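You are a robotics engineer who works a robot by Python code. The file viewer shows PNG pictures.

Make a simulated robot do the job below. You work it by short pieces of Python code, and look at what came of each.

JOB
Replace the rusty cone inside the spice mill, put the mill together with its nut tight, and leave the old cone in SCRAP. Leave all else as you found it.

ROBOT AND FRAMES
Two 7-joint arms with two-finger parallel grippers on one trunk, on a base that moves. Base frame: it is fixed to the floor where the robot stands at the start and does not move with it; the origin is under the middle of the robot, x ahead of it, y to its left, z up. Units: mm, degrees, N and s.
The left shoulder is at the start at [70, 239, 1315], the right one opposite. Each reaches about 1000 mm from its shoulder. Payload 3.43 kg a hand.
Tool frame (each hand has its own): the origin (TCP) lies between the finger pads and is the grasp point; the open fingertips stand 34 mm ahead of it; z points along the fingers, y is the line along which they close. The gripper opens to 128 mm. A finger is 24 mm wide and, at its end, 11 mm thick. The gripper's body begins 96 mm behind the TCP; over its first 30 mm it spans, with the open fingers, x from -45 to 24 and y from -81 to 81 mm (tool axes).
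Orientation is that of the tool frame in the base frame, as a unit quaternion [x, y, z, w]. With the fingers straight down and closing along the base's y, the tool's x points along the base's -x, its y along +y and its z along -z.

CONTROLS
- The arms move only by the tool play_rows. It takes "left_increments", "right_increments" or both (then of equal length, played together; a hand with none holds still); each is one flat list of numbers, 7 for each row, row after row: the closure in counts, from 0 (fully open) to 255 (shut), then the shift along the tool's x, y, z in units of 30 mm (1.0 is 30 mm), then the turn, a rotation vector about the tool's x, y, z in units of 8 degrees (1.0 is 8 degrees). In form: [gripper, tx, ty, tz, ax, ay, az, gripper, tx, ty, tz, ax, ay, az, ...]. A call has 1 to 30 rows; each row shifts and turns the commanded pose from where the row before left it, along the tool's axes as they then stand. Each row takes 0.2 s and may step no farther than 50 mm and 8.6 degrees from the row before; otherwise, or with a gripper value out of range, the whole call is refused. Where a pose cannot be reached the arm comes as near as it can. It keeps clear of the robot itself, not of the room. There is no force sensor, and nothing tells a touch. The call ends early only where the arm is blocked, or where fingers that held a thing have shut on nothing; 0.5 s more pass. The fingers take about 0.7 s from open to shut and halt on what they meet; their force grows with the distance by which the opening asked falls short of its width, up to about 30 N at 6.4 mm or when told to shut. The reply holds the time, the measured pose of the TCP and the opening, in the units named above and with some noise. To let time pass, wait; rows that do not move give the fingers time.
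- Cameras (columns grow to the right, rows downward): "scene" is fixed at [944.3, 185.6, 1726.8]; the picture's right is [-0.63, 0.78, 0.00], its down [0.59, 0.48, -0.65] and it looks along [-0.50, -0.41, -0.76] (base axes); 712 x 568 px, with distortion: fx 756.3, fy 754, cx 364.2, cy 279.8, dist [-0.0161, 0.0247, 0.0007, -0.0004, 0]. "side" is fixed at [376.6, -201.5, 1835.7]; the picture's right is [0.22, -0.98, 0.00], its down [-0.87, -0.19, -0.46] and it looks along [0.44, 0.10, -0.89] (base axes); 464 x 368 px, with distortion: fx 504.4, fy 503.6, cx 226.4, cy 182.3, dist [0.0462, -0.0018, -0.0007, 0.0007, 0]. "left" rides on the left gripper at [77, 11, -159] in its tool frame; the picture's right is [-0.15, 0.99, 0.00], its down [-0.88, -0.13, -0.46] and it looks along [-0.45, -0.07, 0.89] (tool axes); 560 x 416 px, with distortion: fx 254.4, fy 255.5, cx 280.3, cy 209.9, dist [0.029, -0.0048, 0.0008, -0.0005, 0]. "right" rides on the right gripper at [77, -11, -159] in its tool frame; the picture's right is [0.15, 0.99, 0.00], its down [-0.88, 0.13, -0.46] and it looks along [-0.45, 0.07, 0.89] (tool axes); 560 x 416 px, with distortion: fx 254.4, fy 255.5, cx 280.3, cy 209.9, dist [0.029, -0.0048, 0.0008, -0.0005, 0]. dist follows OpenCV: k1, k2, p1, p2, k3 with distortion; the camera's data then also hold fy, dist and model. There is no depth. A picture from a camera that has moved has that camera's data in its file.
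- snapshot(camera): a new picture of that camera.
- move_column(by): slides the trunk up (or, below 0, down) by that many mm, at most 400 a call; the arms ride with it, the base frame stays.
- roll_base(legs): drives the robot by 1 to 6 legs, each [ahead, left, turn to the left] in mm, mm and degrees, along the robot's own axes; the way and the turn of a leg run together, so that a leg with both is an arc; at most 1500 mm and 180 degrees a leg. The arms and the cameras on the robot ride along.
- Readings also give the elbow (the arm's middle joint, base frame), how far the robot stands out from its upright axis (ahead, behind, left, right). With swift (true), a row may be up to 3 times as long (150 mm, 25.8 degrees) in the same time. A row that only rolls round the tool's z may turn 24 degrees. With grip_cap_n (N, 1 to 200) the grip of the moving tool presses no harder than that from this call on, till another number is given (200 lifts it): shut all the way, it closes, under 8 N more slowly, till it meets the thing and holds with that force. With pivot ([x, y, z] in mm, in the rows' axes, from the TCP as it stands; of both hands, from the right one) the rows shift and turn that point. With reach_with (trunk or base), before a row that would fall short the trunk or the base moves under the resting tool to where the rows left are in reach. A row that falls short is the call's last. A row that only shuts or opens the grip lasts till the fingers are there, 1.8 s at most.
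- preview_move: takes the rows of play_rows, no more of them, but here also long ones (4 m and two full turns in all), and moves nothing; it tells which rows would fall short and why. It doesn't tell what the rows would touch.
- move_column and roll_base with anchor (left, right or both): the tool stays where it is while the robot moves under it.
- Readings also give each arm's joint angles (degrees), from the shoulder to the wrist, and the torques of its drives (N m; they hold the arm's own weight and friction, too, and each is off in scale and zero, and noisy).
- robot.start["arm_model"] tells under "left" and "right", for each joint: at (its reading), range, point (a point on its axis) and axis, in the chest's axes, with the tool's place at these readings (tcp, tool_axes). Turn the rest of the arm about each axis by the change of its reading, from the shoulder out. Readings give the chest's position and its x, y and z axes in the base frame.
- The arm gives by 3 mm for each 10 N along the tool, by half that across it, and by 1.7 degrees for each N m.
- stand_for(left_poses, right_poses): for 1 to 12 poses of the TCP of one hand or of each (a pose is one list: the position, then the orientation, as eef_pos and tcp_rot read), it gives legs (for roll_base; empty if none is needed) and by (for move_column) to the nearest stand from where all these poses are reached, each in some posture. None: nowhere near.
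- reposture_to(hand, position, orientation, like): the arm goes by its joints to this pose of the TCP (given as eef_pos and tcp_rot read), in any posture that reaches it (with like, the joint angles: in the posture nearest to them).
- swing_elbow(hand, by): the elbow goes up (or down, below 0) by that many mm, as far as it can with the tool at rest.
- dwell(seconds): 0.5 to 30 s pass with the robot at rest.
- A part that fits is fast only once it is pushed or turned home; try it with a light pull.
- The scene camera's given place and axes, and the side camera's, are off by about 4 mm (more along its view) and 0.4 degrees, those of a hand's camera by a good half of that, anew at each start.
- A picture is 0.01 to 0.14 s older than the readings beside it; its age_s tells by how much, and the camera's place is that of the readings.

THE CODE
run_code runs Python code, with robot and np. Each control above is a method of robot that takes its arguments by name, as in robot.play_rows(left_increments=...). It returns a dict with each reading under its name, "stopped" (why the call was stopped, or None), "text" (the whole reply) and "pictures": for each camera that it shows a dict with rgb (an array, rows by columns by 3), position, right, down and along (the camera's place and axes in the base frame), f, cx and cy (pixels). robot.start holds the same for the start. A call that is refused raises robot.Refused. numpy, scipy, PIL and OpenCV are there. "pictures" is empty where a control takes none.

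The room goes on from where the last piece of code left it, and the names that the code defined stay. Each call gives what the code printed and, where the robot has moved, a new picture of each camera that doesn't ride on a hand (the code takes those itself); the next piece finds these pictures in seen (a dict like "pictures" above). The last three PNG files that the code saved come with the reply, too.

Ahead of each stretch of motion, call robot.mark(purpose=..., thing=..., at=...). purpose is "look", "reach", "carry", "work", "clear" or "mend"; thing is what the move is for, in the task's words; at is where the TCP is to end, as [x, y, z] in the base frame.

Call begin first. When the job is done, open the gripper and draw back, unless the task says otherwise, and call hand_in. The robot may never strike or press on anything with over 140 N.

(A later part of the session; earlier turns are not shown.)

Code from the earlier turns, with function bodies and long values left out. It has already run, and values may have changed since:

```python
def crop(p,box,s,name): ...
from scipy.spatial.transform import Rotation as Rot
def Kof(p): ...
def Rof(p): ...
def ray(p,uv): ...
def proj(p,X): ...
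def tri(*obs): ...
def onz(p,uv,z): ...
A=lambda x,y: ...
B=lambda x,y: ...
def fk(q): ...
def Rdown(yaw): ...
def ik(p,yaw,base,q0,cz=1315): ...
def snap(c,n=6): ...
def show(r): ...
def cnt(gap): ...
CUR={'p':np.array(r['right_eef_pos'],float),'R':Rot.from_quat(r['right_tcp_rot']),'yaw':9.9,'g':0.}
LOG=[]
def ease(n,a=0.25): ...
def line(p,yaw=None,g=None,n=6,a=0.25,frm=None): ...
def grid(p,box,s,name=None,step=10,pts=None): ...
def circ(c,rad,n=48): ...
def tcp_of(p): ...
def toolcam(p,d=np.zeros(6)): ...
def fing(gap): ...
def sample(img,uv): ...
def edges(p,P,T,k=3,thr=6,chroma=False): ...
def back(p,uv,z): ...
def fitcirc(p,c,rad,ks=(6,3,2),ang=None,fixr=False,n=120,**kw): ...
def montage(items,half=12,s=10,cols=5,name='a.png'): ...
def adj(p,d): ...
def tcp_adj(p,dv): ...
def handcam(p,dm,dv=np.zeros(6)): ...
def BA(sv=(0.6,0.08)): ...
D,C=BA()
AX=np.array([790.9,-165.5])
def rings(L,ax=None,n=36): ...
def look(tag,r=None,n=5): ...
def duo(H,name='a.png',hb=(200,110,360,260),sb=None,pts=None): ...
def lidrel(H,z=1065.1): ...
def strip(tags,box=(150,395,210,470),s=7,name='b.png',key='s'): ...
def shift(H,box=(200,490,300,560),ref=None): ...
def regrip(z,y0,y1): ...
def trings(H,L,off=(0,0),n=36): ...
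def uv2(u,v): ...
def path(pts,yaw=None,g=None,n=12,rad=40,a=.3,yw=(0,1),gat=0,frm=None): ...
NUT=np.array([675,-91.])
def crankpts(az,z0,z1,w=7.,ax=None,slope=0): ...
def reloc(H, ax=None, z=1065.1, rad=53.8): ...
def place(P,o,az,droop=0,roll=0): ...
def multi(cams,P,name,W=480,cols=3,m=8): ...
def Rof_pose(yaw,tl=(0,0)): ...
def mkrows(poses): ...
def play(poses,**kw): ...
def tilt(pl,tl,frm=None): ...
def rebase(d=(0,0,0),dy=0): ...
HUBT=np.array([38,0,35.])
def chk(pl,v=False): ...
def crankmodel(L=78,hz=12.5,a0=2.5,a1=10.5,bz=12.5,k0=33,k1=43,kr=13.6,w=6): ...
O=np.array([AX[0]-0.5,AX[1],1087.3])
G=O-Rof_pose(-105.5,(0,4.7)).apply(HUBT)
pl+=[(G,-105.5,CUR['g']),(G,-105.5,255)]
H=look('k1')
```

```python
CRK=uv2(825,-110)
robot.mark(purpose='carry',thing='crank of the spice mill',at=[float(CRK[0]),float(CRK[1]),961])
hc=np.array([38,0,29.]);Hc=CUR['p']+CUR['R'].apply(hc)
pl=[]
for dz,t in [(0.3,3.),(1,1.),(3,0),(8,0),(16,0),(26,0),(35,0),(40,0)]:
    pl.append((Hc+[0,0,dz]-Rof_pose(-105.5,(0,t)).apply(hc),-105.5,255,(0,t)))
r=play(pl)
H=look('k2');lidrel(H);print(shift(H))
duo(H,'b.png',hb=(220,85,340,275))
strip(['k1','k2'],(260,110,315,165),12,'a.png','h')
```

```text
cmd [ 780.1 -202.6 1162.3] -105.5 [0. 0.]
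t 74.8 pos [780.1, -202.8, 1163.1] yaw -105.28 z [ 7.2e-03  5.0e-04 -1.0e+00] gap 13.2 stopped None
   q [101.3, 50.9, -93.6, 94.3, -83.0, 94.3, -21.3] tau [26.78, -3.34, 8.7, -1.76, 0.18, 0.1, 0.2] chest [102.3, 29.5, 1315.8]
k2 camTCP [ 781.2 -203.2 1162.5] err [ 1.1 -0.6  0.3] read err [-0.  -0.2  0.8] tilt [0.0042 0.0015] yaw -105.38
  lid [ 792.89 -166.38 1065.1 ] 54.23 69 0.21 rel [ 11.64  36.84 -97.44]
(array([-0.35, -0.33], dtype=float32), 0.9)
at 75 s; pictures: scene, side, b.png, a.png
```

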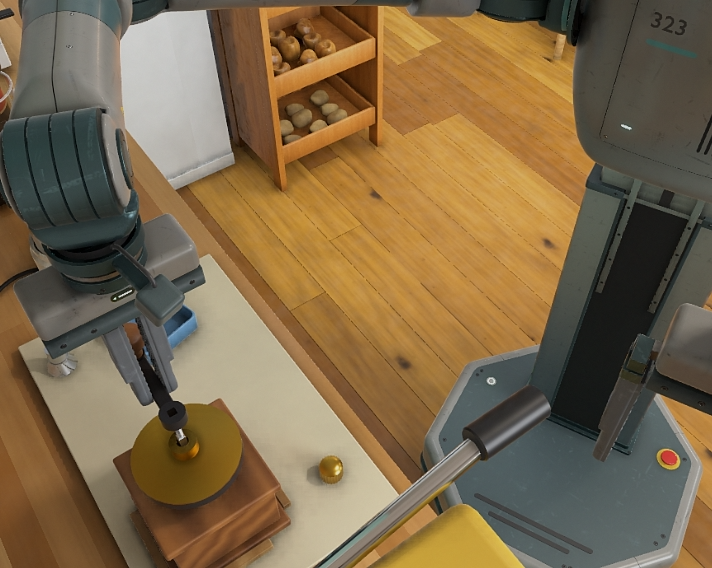

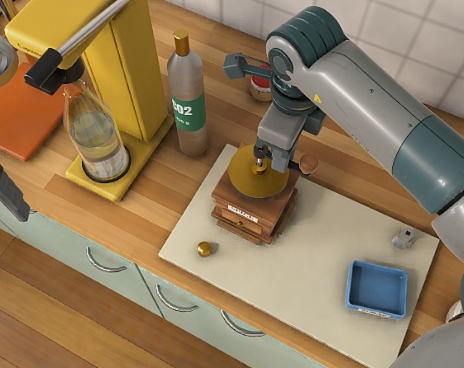

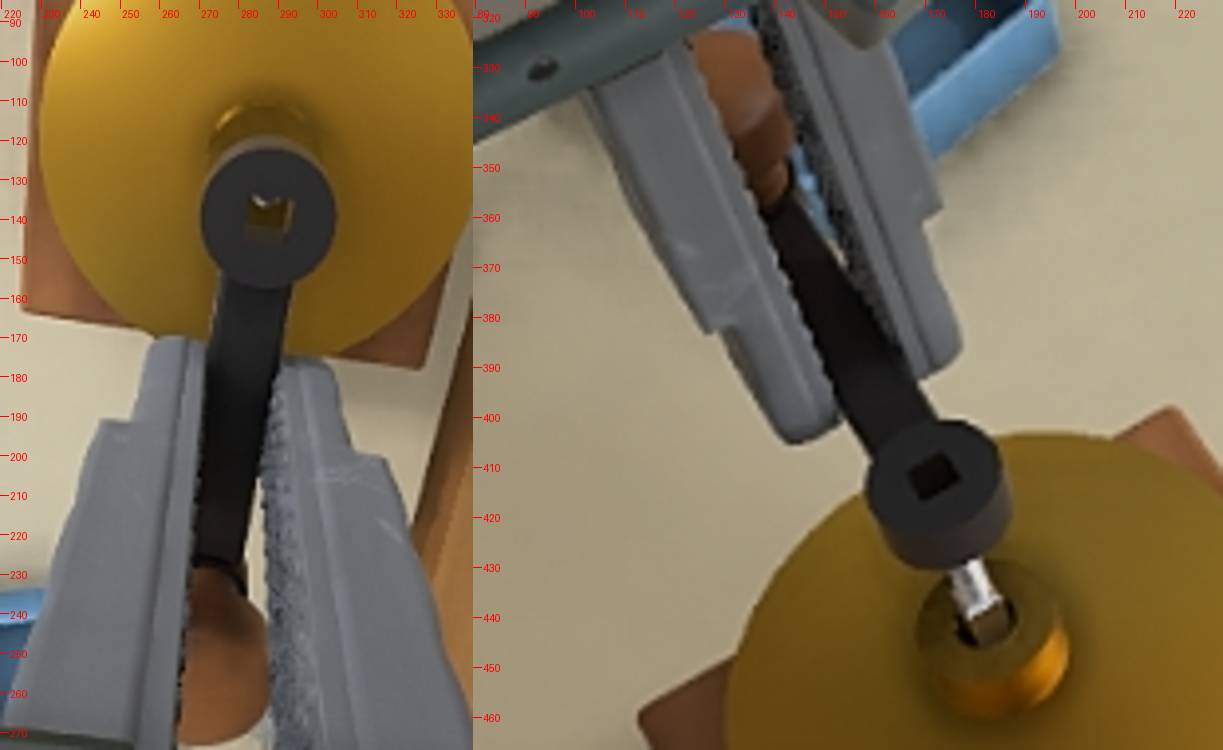

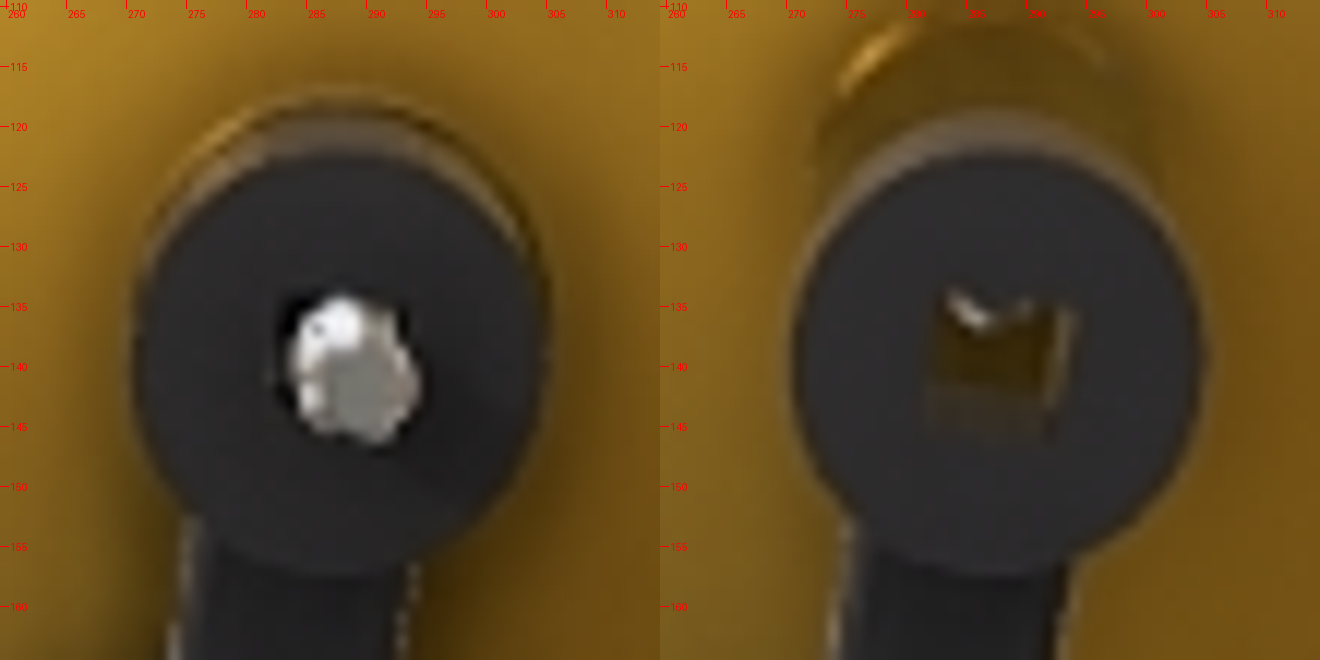

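```python
pl=path([[*CRK,1158],[*CRK,964]],n=13,rad=70);chk(pl)
r=play(pl)
H=look('k3')
Ot=H['t']+H['R']@HUBT
multi([H['s'],adj(snap('side'),D['sd']),H['h']],place(crankmodel(),Ot,-105.3,0.3),'a.png',W=600,m=15)
duo(H,'b.png',hb=(220,85,340,275))
```

```text
13 rows; max step 31.9 0.0
cmd [ 767.  -323.3  964. ] -105.5 [0. 0.]
t 78.0 pos [767.3, -323.1, 964.1] yaw -105.28 z [ 7.2e-03  5.0e-04 -1.0e+00] gap 13.2 stopped None
   q [85.0, 62.1, -99.7, 92.9, -93.5, 75.7, -33.3] tau [22.67, 1.43, 8.08, -0.55, -0.04, -0.08, 0.15] chest [103.9, 29.0, 1311.4]
k3 camTCP [ 768.  -323.9  964. ] err [ 1.1 -0.7 -0. ] read err [0.3 0.2 0.1] tilt [ 0.0062 -0.0004] yaw -105.32
at 78 s; pictures: scene, side, a.png, b.png
```

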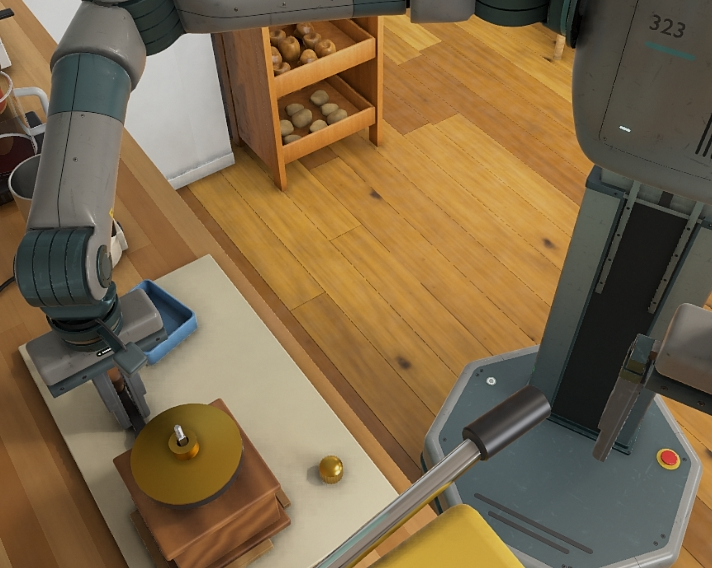

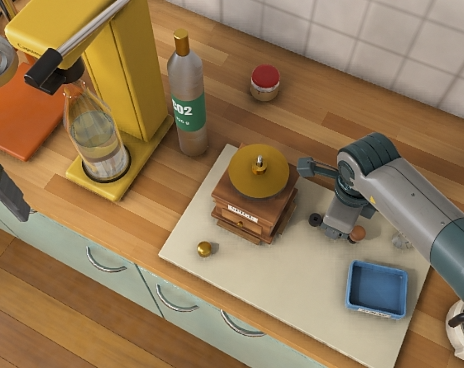

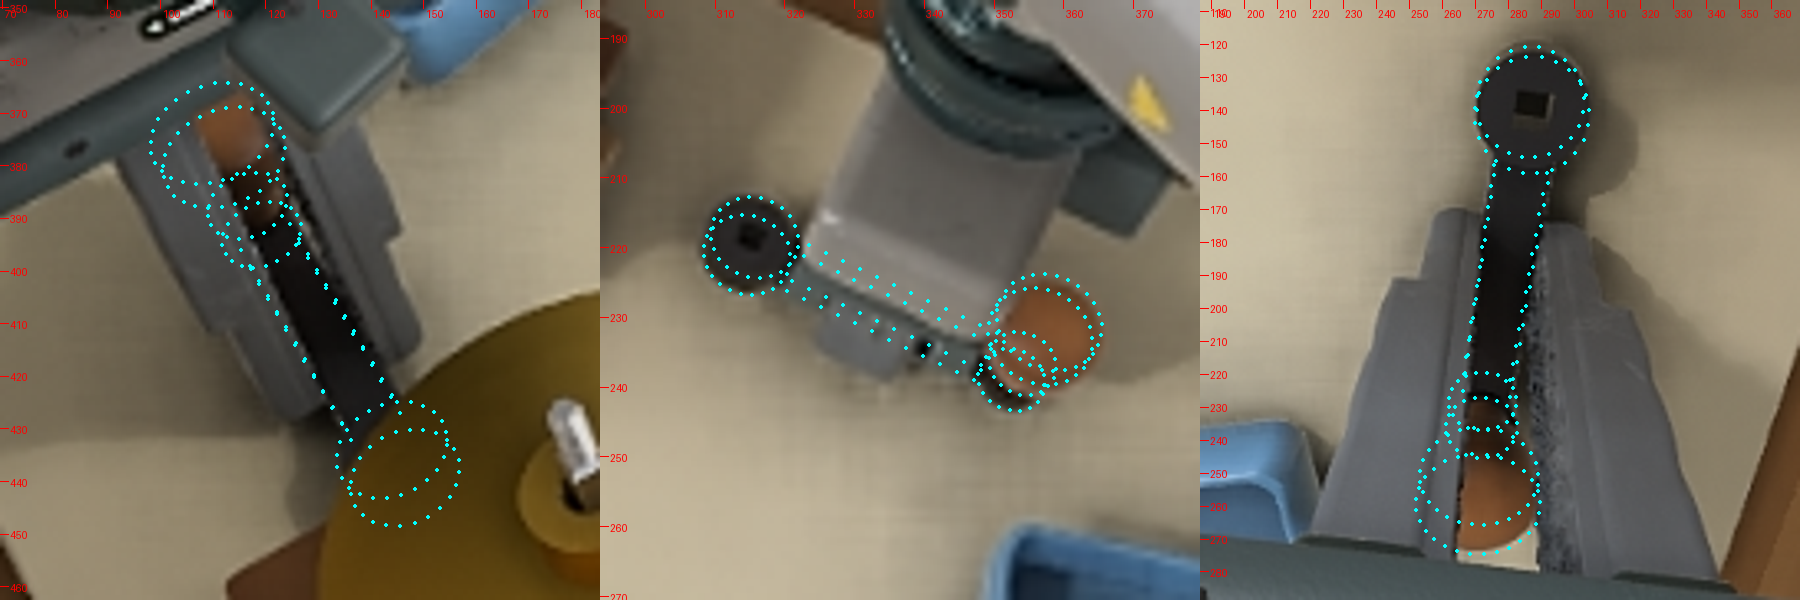

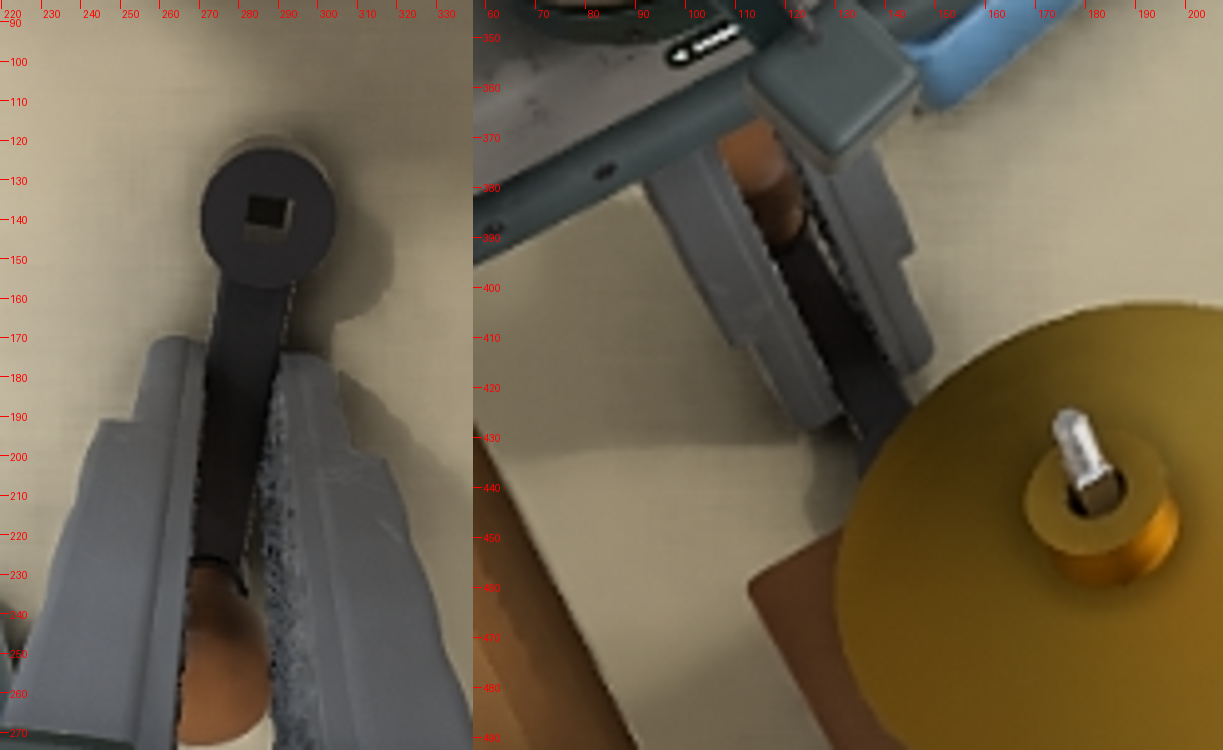

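```python
r=play(line([*CRK,961],n=2))
robot.mark(purpose='clear',thing='crank of the spice mill',at=[float(CRK[0]),float(CRK[1]),961])
r=play([(CUR['p'],CUR['yaw'],cnt(40))])
H=look('k4');duo(H,'a.png',hb=(220,85,340,275))
c,rad,E,e=fitcirc(H['s'],[*AX,1065.1],53.8,ks=(3,2),chroma=True);print('lid in scene',c,rad,len(E),e)
c0,rad,E,e=fitcirc(C['sc'],[*AX,1065.1],53.8,ks=(3,2),chroma=True);print('at start',c0,rad,len(E),e)
LC=AX+(c-c0)[:2];print(LC)
robot.mark(purpose='reach',thing='lid of the spice mill',at=[float(LC[0]),float(LC[1]),1107])
pl=path([[*CRK,1166],[*LC,1166],[*LC,1128]],n=14,rad=[90,25]);chk(pl)
r=play(pl)
H=look('l0');lidrel(H);duo(H,'b.png',pts=rings([(1086.5,12),(1070,12)],LC))
```

```text
cmd [ 767.  -323.3  961. ] -105.5 [0. 0.]
t 78.9 pos [767.5, -323.1, 961.1] yaw -105.27 z [ 0.0068 -0.0023 -1.    ] gap 13.2 stopped None
   q [84.8, 62.0, -99.8, 92.8, -93.7, 75.5, -33.2] tau [22.39, 1.8, 7.35, -0.56, 0.21, 0.09, 0.21] chest [103.7, 29.1, 1311.5]
cmd [ 767.  -323.3  961. ] -105.5 [0. 0.]
t 79.4 pos [768.3, -323.7, 961.3] yaw -105.27 z [ 0.004 -0.002 -1.   ] gap 39.9 stopped None
   q [84.7, 61.9, -99.8, 92.6, -93.6, 75.5, -33.4] tau [22.71, 1.23, 8.39, -1.04, 0.15, -0.07, 0.15] chest [103.9, 29.0, 1311.4]
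k4 camTCP [ 768.1 -324.   961.2] err [ 1.2 -0.8  0.2] read err [ 1.3 -0.4  0.3] tilt [ 0.0027 -0.0017] yaw -105.38
lid in scene [ 791.478517   -166.07173095 1065.1       ] 53.80871255633615 88 0.1826220011150833
at start [ 790.88534008 -165.39585698 1065.1       ] 53.71195325010529 81 0.19514566526023971
[ 791.49317692 -166.17587398]
14 rows; max step 36.8 0.0
cmd [ 791.5 -166.2 1128. ] -105.5 [0. 0.]
t 82.7 pos [790.6, -165.5, 1127.8] yaw -105.27 z [ 0.004 -0.002 -1.   ] gap 39.9 stopped None
   q [97.8, 46.7, -93.9, 92.5, -85.1, 91.4, -19.0] tau [26.98, -1.12, 8.15, -1.65, -0.02, -0.06, 0.17] chest [102.7, 29.4, 1314.4]
l0 camTCP [ 791.3 -167.1 1127.9] err [-0.2 -0.9 -0.1] read err [-0.9  0.7 -0.2] tilt [ 0.0039 -0.0031] yaw -105.32
  lid [ 791.58 -166.32 1065.1 ] 53.69 66 0.25 rel [  0.29   0.74 -62.8 ]
at 83 s; pictures: scene, side, a.png, b.png
```

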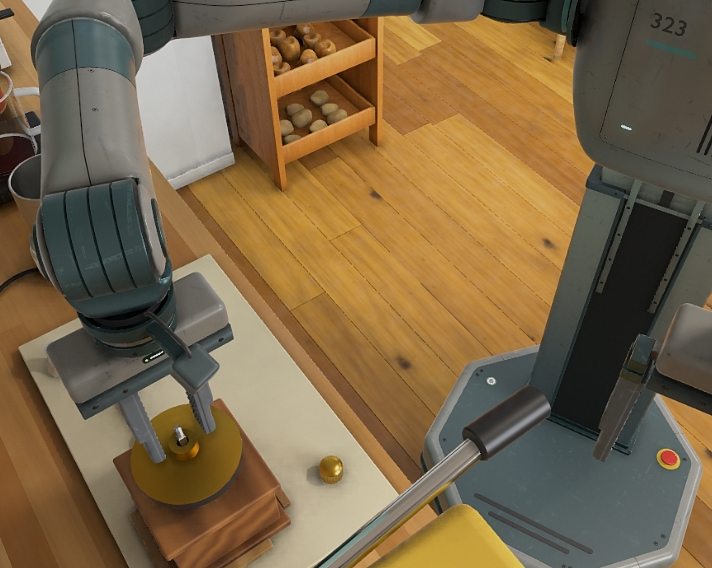

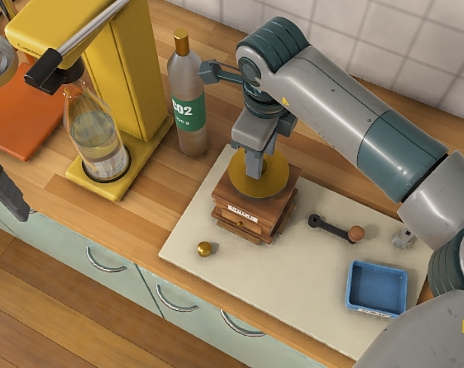

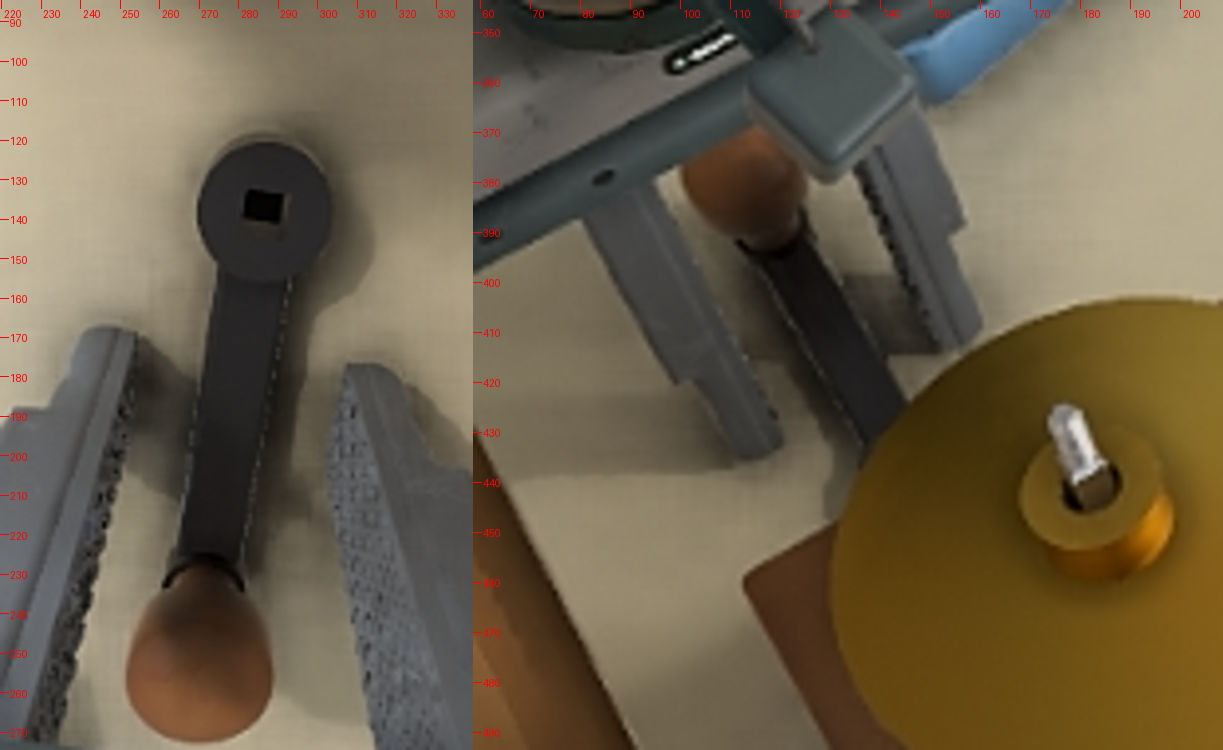

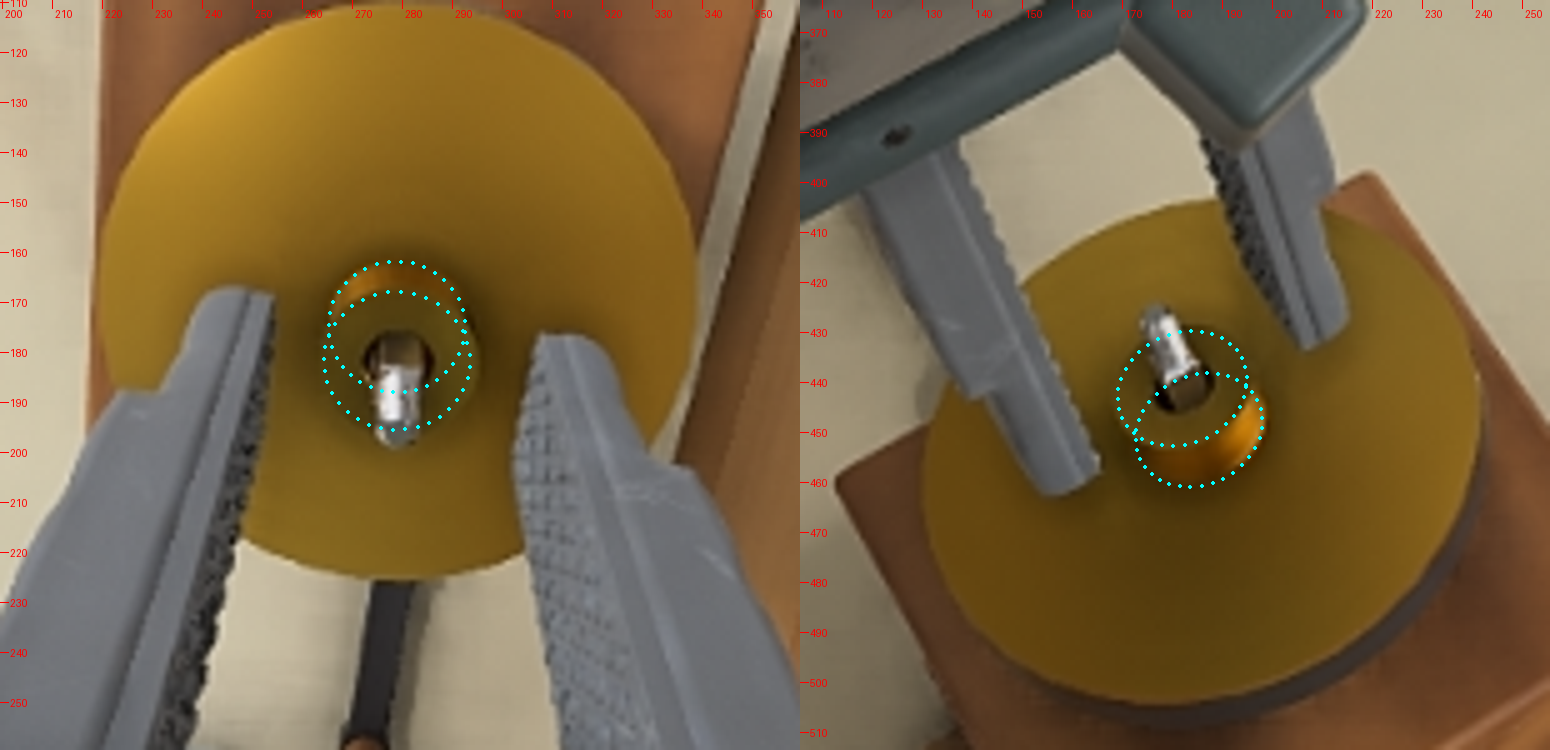

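```python
rebase((-0.3,-0.6,0))
G=np.array([*LC,1107.5])
r=play(line(G,n=4,a=.4)+[(G,-105.5,CUR['g']),(G,-105.5,255)])
H=look('l1');lidrel(H)
LIDP=uv2(695,-75)
robot.mark(purpose='carry',thing='lid of the spice mill',at=[float(LIDP[0]),float(LIDP[1]),972])
if 20<r['right_finger_gap']<27:
    r=play(line(G+[0,0,68],n=7,a=.4))
H=look('l2');print(shift(H));duo(H,'a.png',hb=(180,90,380,270),sb=(90,350,270,530))
grid(snap('left'),(0,220,110,370),6,'b.png')
```

```text
cmd [ 791.5 -166.2 1107.5] -105.5 [0. 0.]
t 84.3 pos [790.9, -165.3, 1109.2] yaw -105.11 z [ 0.004 -0.002 -1.   ] gap 24.9 stopped None
   q [96.0, 46.6, -94.3, 92.6, -86.3, 89.8, -19.0] tau [26.64, -0.94, 8.31, -2.0, -0.12, -0.12, 0.12] chest [102.3, 29.4, 1314.4]
l1 camTCP [ 792.3 -166.3 1108.1] err [ 0.9 -0.1  0.6] read err [-0.6  0.9  1.7] tilt [ 0.0026 -0.0024] yaw -105.2
  lid [ 792.7  -165.98 1065.1 ] 53.77 62 0.23 rel [  0.35   0.3  -42.96]
cmd [ 791.5 -166.2 1175.5] -105.5 [0. 0.]
t 86.1 pos [791.8, -165.2, 1174.1] yaw -105.11 z [ 0.004 -0.002 -1.   ] gap 24.9 stopped None
   q [101.9, 46.0, -93.1, 91.0, -82.0, 95.1, -19.7] tau [28.27, -2.79, 8.46, -2.19, 0.21, 0.1, 0.15] chest [102.8, 29.3, 1314.1]
l2 camTCP [ 792.2 -166.9 1176. ] err [ 0.7 -0.7  0.5] read err [ 0.3  1.  -1.4] tilt [0.0019 0.0001] yaw -105.23
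(array([-0.38, -0.25], dtype=float32), 0.83)
at 86 s; pictures: scene, side, a.png, b.png
```

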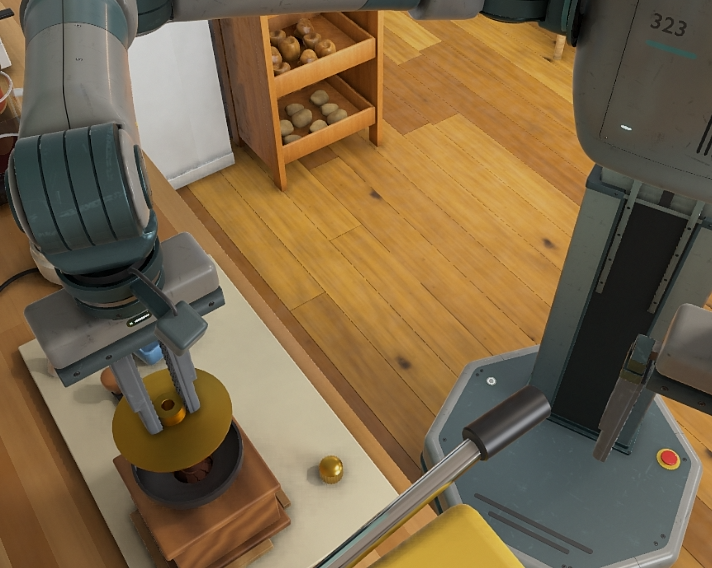

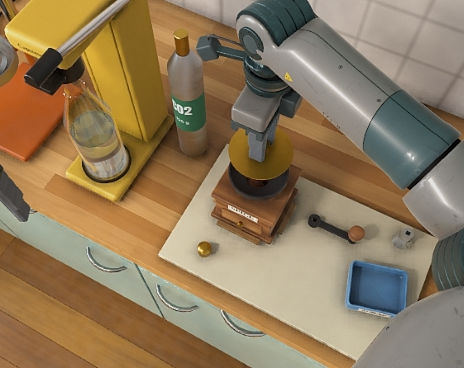

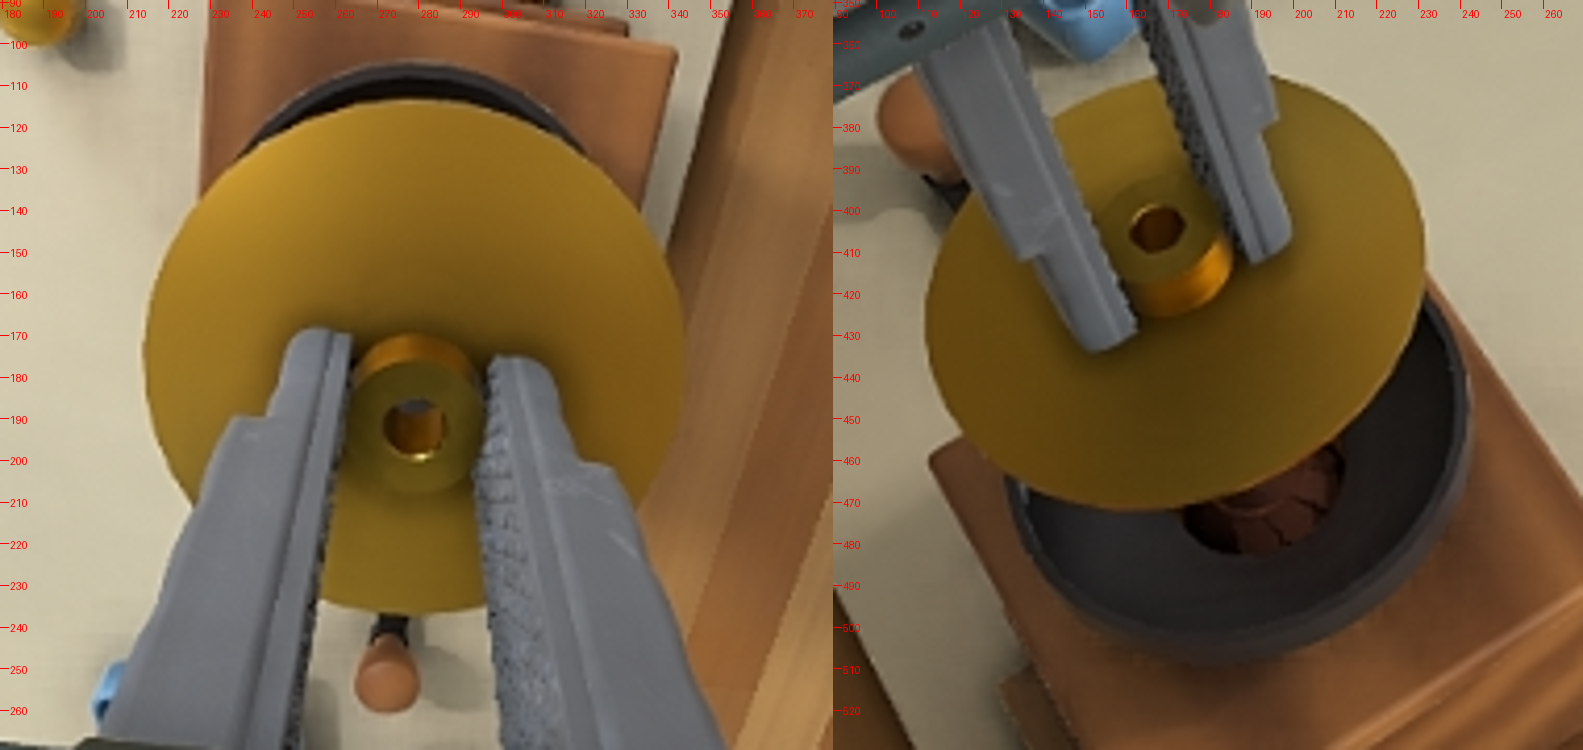

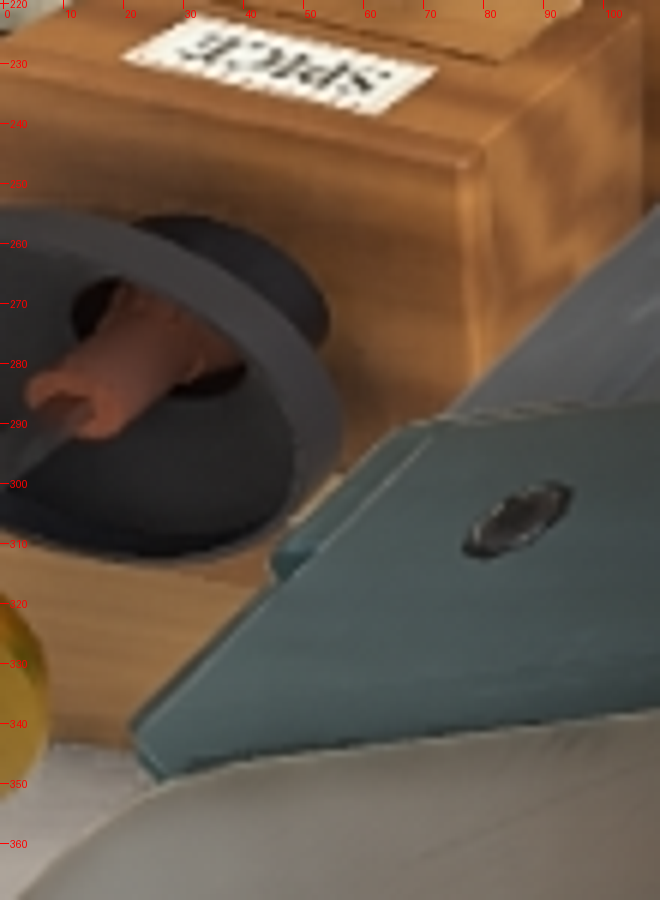

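```python
pl=path([[*LIDP,1176],[*LIDP,977]],n=14,rad=65);chk(pl)
r=play(pl)
H=look('l3');print(shift(H));duo(H,'a.png',hb=(180,90,380,270),sb=(130,300,310,480))
SH=np.array([791.3,-165.6])
def sq(ax,z,w,az,n=4):
    a=np.radians(az+45+90*np.arange(5));c=np.c_[np.cos(a),np.sin(a)]*w/np.sqrt(2)+ax
    return np.array([[*(c[i]+(c[i+1]-c[i])*t),z] for i in range(4) for t in np.arange(n)/n])
M=np.vstack([rings([(1061.5,10),(1042,10),(1063.5,53),(1112,3)],SH,24),sq(SH,1097,7,-15.3,2),sq(SH,1061.5,7,-15.3,2)])
grid(H['s'],(125,395,250,515),9,'b.png',pts=proj(H['s'],M))
```

```text
14 rows; max step 34.8 0.0
cmd [ 650.8 -255.3  977. ] -105.5 [0. 0.]
t 89.3 pos [651.3, -254.9, 977.5] yaw -105.11 z [ 5.6e-03 -7.0e-04 -1.0e+00] gap 24.9 stopped None
   q [86.3, 66.1, -102.0, 118.6, -99.3, 77.2, -11.0] tau [19.22, 0.49, 7.44, -0.17, 0.01, -0.07, 0.16] chest [103.7, 27.2, 1314.3]
l3 camTCP [ 652.  -256.2  976.8] err [ 1.3 -1.  -0.2] read err [0.5 0.4 0.5] tilt [ 0.0033 -0.0023] yaw -105.23
(array([-0.41, -0.23], dtype=float32), 0.83)
at 89 s; pictures: scene, side, a.png, b.png
```

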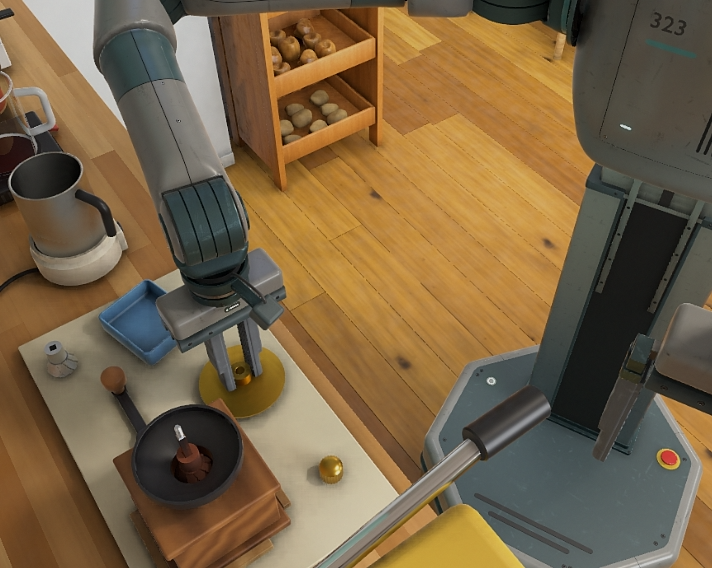

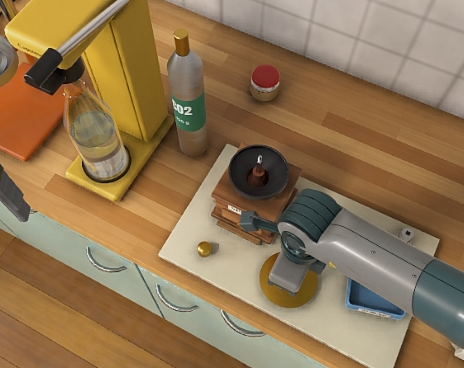

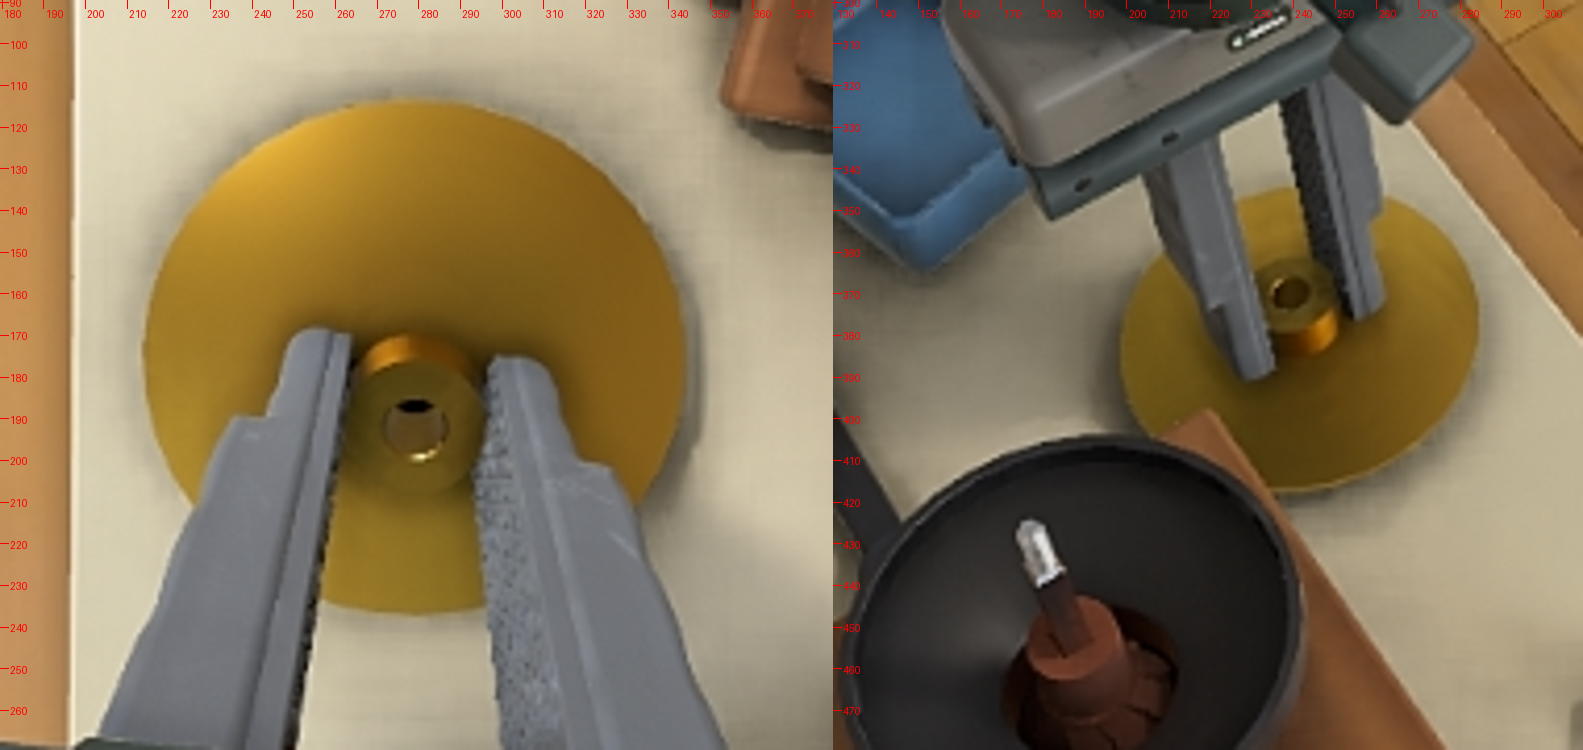

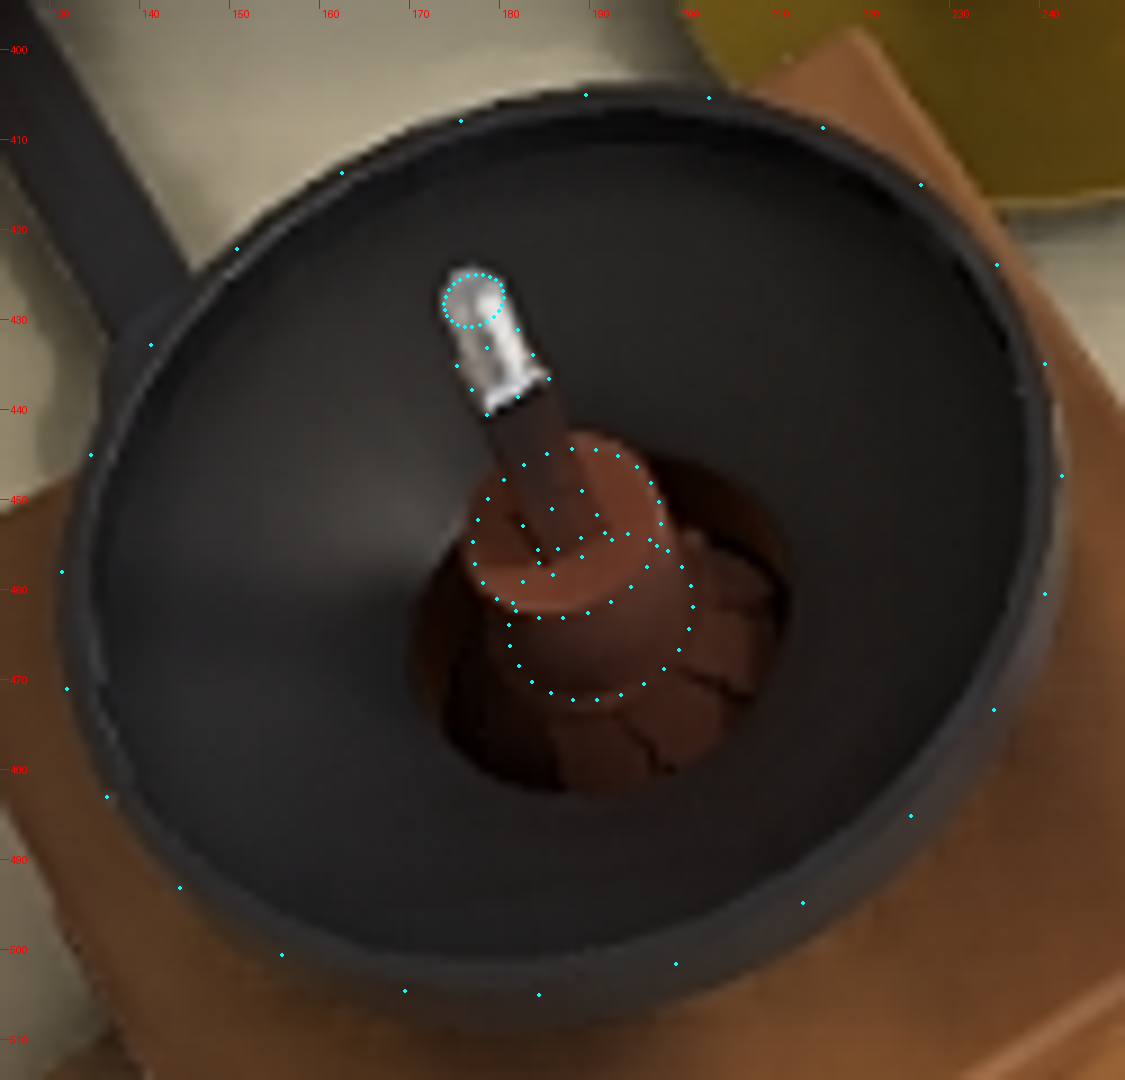

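```python
r=play(line([*LIDP,970],n=3,a=.4))
robot.mark(purpose='clear',thing='lid of the spice mill',at=[float(LIDP[0]),float(LIDP[1]),970])
r=play([(CUR['p'],CUR['yaw'],cnt(34))])
H=look('l4');duo(H,'a.png',hb=(180,90,380,270),sb=(130,300,310,480))
robot.mark(purpose='reach',thing='rusty cone',at=[float(SH[0]),float(SH[1]),1084])
pl=path([[*LIDP,1166],[*SH,1166],[*SH,1108]],n=15,rad=[90,25]);chk(pl)
r=play(pl)
H=look('c0');duo(H,'b.png',pts=M)
```

```text
cmd [ 650.8 -255.3  970. ] -105.5 [0. 0.]
t 90.1 pos [652.1, -255.2, 974.2] yaw -105.11 z [ 0.004 -0.002 -1.   ] gap 24.9 stopped None
   q [85.9, 66.0, -102.0, 118.4, -99.5, 76.9, -11.2] tau [14.92, -0.57, 5.04, 0.08, 0.4, -0.7, 0.15] chest [101.0, 27.1, 1313.3]
cmd [ 650.8 -255.3  970. ] -105.5 [0. 0.]
t 90.7 pos [652.2, -255.0, 974.2] yaw -105.6 z [-0.0016 -0.0012 -1.    ] gap 35.1 stopped None
   q [85.8, 65.9, -102.0, 118.1, -99.4, 77.0, -10.9] tau [14.89, 0.66, 4.83, -0.22, 0.02, -0.45, 0.24] chest [100.6, 27.6, 1313.1]
l4 camTCP [ 651.9 -255.2  973.8] err [1.1 0.1 3.8] read err [1.4 0.3 4.2] tilt [0.0007 0.    ] yaw -105.62
15 rows; max step 35.9 0.0
cmd [ 791.3 -165.6 1108. ] -105.5 [0. 0.]
t 94.2 pos [791.2, -164.9, 1107.7] yaw -105.6 z [ 0.0012 -0.0016 -1.    ] gap 34.0 stopped None
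   q [96.5, 46.6, -95.1, 92.6, -85.9, 89.3, -18.5] tau [26.67, -0.93, 8.14, -1.16, -0.01, -0.07, 0.19] chest [102.1, 29.6, 1314.3]
c0 camTCP [ 791.  -165.3 1108.5] err [-0.3  0.3  0.5] read err [-0.1  0.7 -0.3] tilt [ 0.0007 -0.0014] yaw -105.77
at 94 s; pictures: scene, side, a.png, b.png
```

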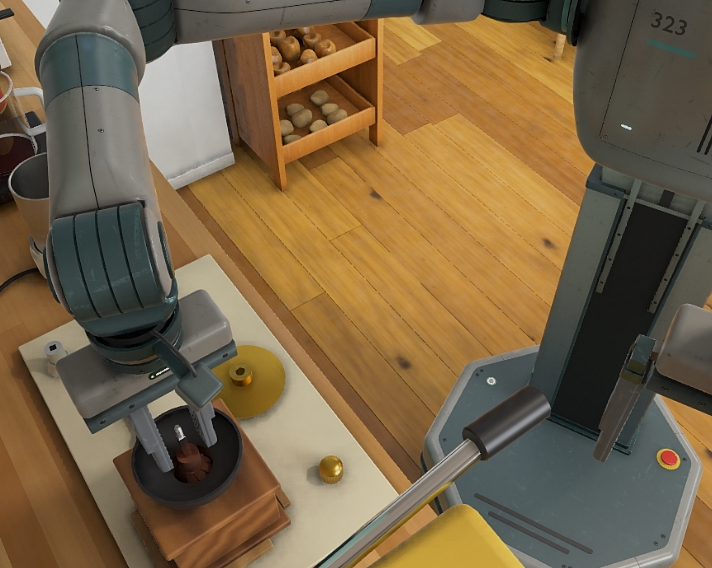

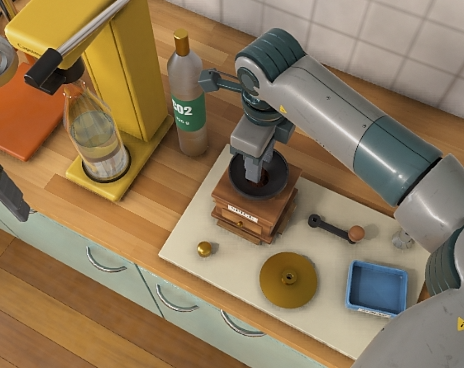

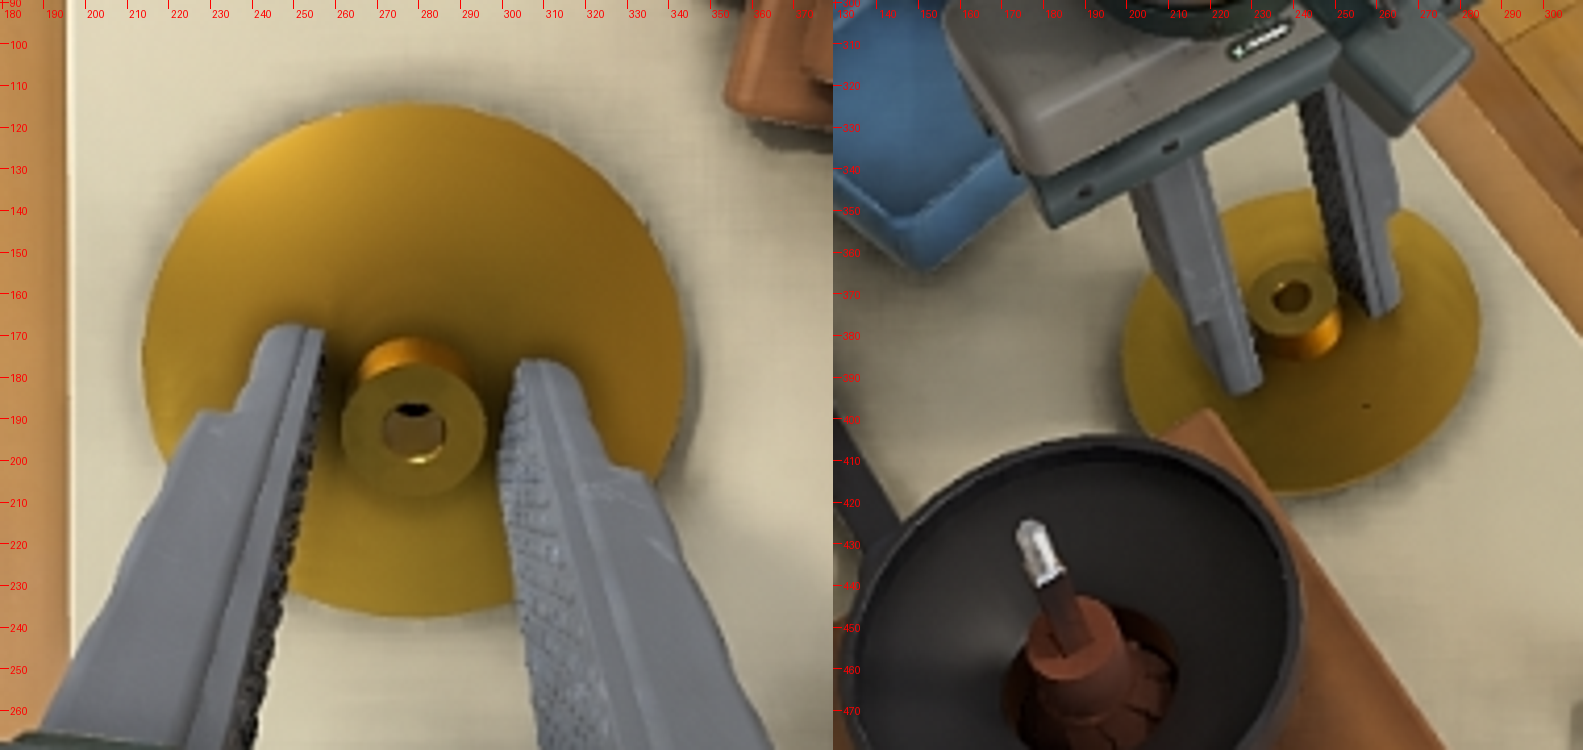

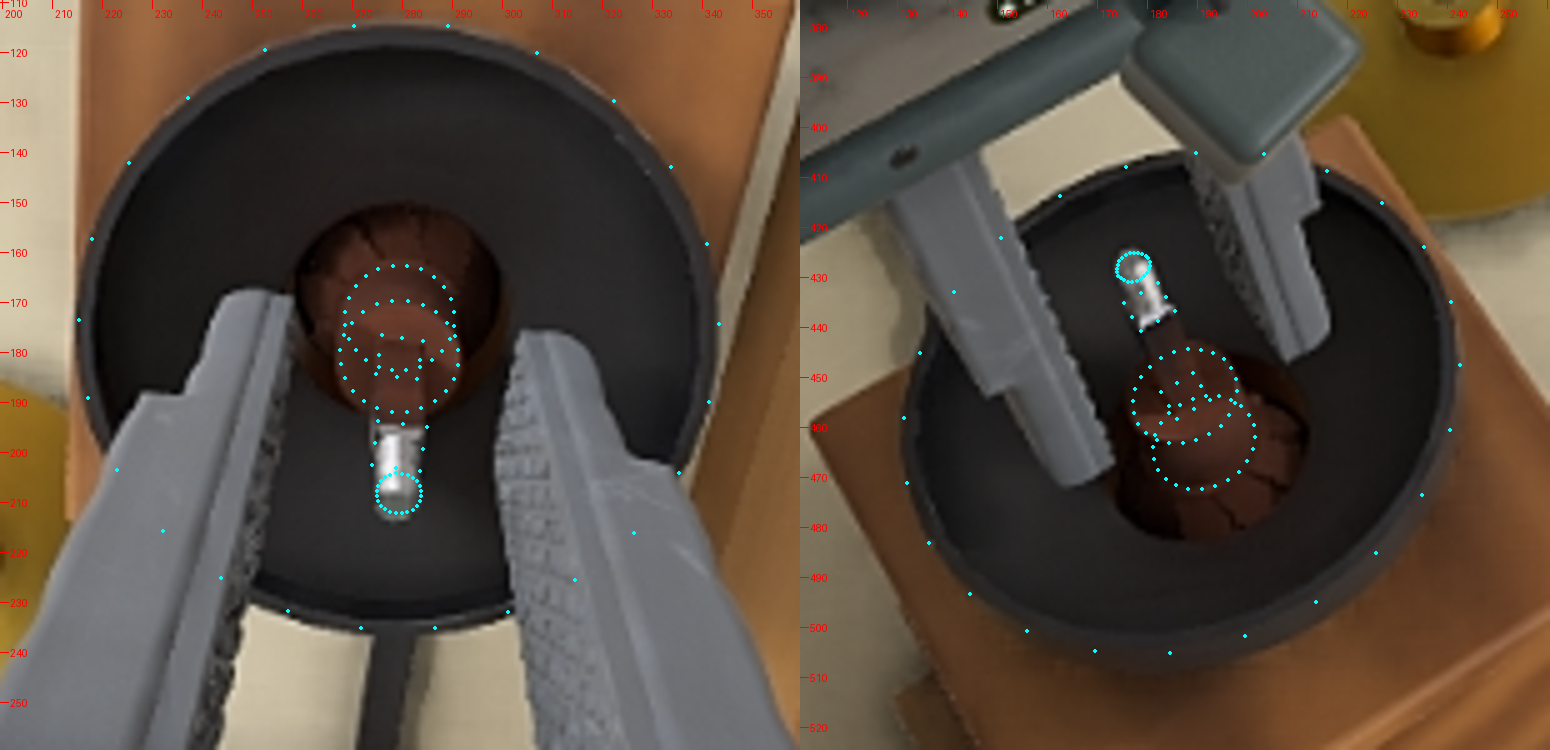

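```python
G=np.array([791.2,-166.1,1085])
r=play(line(G,g=cnt(30.5),n=4,a=.4)+[(G,-105.5,cnt(30.5)),(G,-105.5,255)])
H=look('c1');duo(H,'a.png',pts=M)
TR=[onz(C['sc'],A(*uv),956) for uv in[(347,235),(517,102),(685,225)]]+[onz(H['s'],(151,356),956)];print(TR)
print(tri((C['sc'],A(347,235)),(C['sd'],B(1030,605))),tri((C['sc'],A(517,102)),(C['r1'],(109,104))))
TC=(TR[0]+TR[2])[:2]/2;print(TC)
robot.mark(purpose='carry',thing='rusty cone',at=[float(TC[0]),float(TC[1]),994])
if 17<r['right_finger_gap']<24:
    r=play(line(G+[0,0,104],n=10,a=.35))
H=look('c2');print(shift(H));duo(H,'b.png')
```

```text
cmd [ 791.2 -166.1 1085. ] -105.5 [0. 0.]
t 95.8 pos [791.6, -165.9, 1085.2] yaw -105.78 z [-0.0016 -0.0012 -1.    ] gap 19.9 stopped None
   q [94.5, 46.7, -95.5, 92.6, -87.2, 87.5, -18.7] tau [27.11, -0.49, 8.31, -1.77, 0.04, 0.14, 0.13] chest [102.0, 29.6, 1314.3]
c1 camTCP [ 792.4 -167.  1085. ] err [ 1.2 -0.9 -0. ] read err [0.4 0.2 0.2] tilt [-0.0004 -0.0009] yaw -105.62
[array([ 707.2, -454.6,  956. ]), array([ 625.9, -455.3,  956. ]), array([ 626.3, -361. ,  956. ]), array([ 705.3, -355.2,  956. ])]
(array([ 707. , -458.1,  953.4]), [1.3, 1.3]) (array([ 626.4, -456.4,  957. ]), [1.6, 1.6])
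[ 666.75 -407.8 ]
cmd [ 791.2 -166.1 1189. ] -105.5 [0. 0.]
t 98.2 pos [791.4, -164.3, 1190.7] yaw -105.78 z [-0.0016 -0.0012 -1.    ] gap 19.9 stopped None
   q [103.0, 45.6, -92.8, 90.1, -81.1, 96.3, -19.5] tau [28.33, -3.18, 9.0, -1.9, 0.16, 0.1, 0.2] chest [102.1, 29.5, 1313.9]
c2 camTCP [ 791.7 -165.8 1188.6] err [ 0.5  0.3 -0.4] read err [0.2 1.8 1.7] tilt [-0.0009 -0.0002] yaw -105.74
(array([-0.39, -0.29], dtype=float32), 0.84)
at 98 s; pictures: scene, side, a.png, b.png
```

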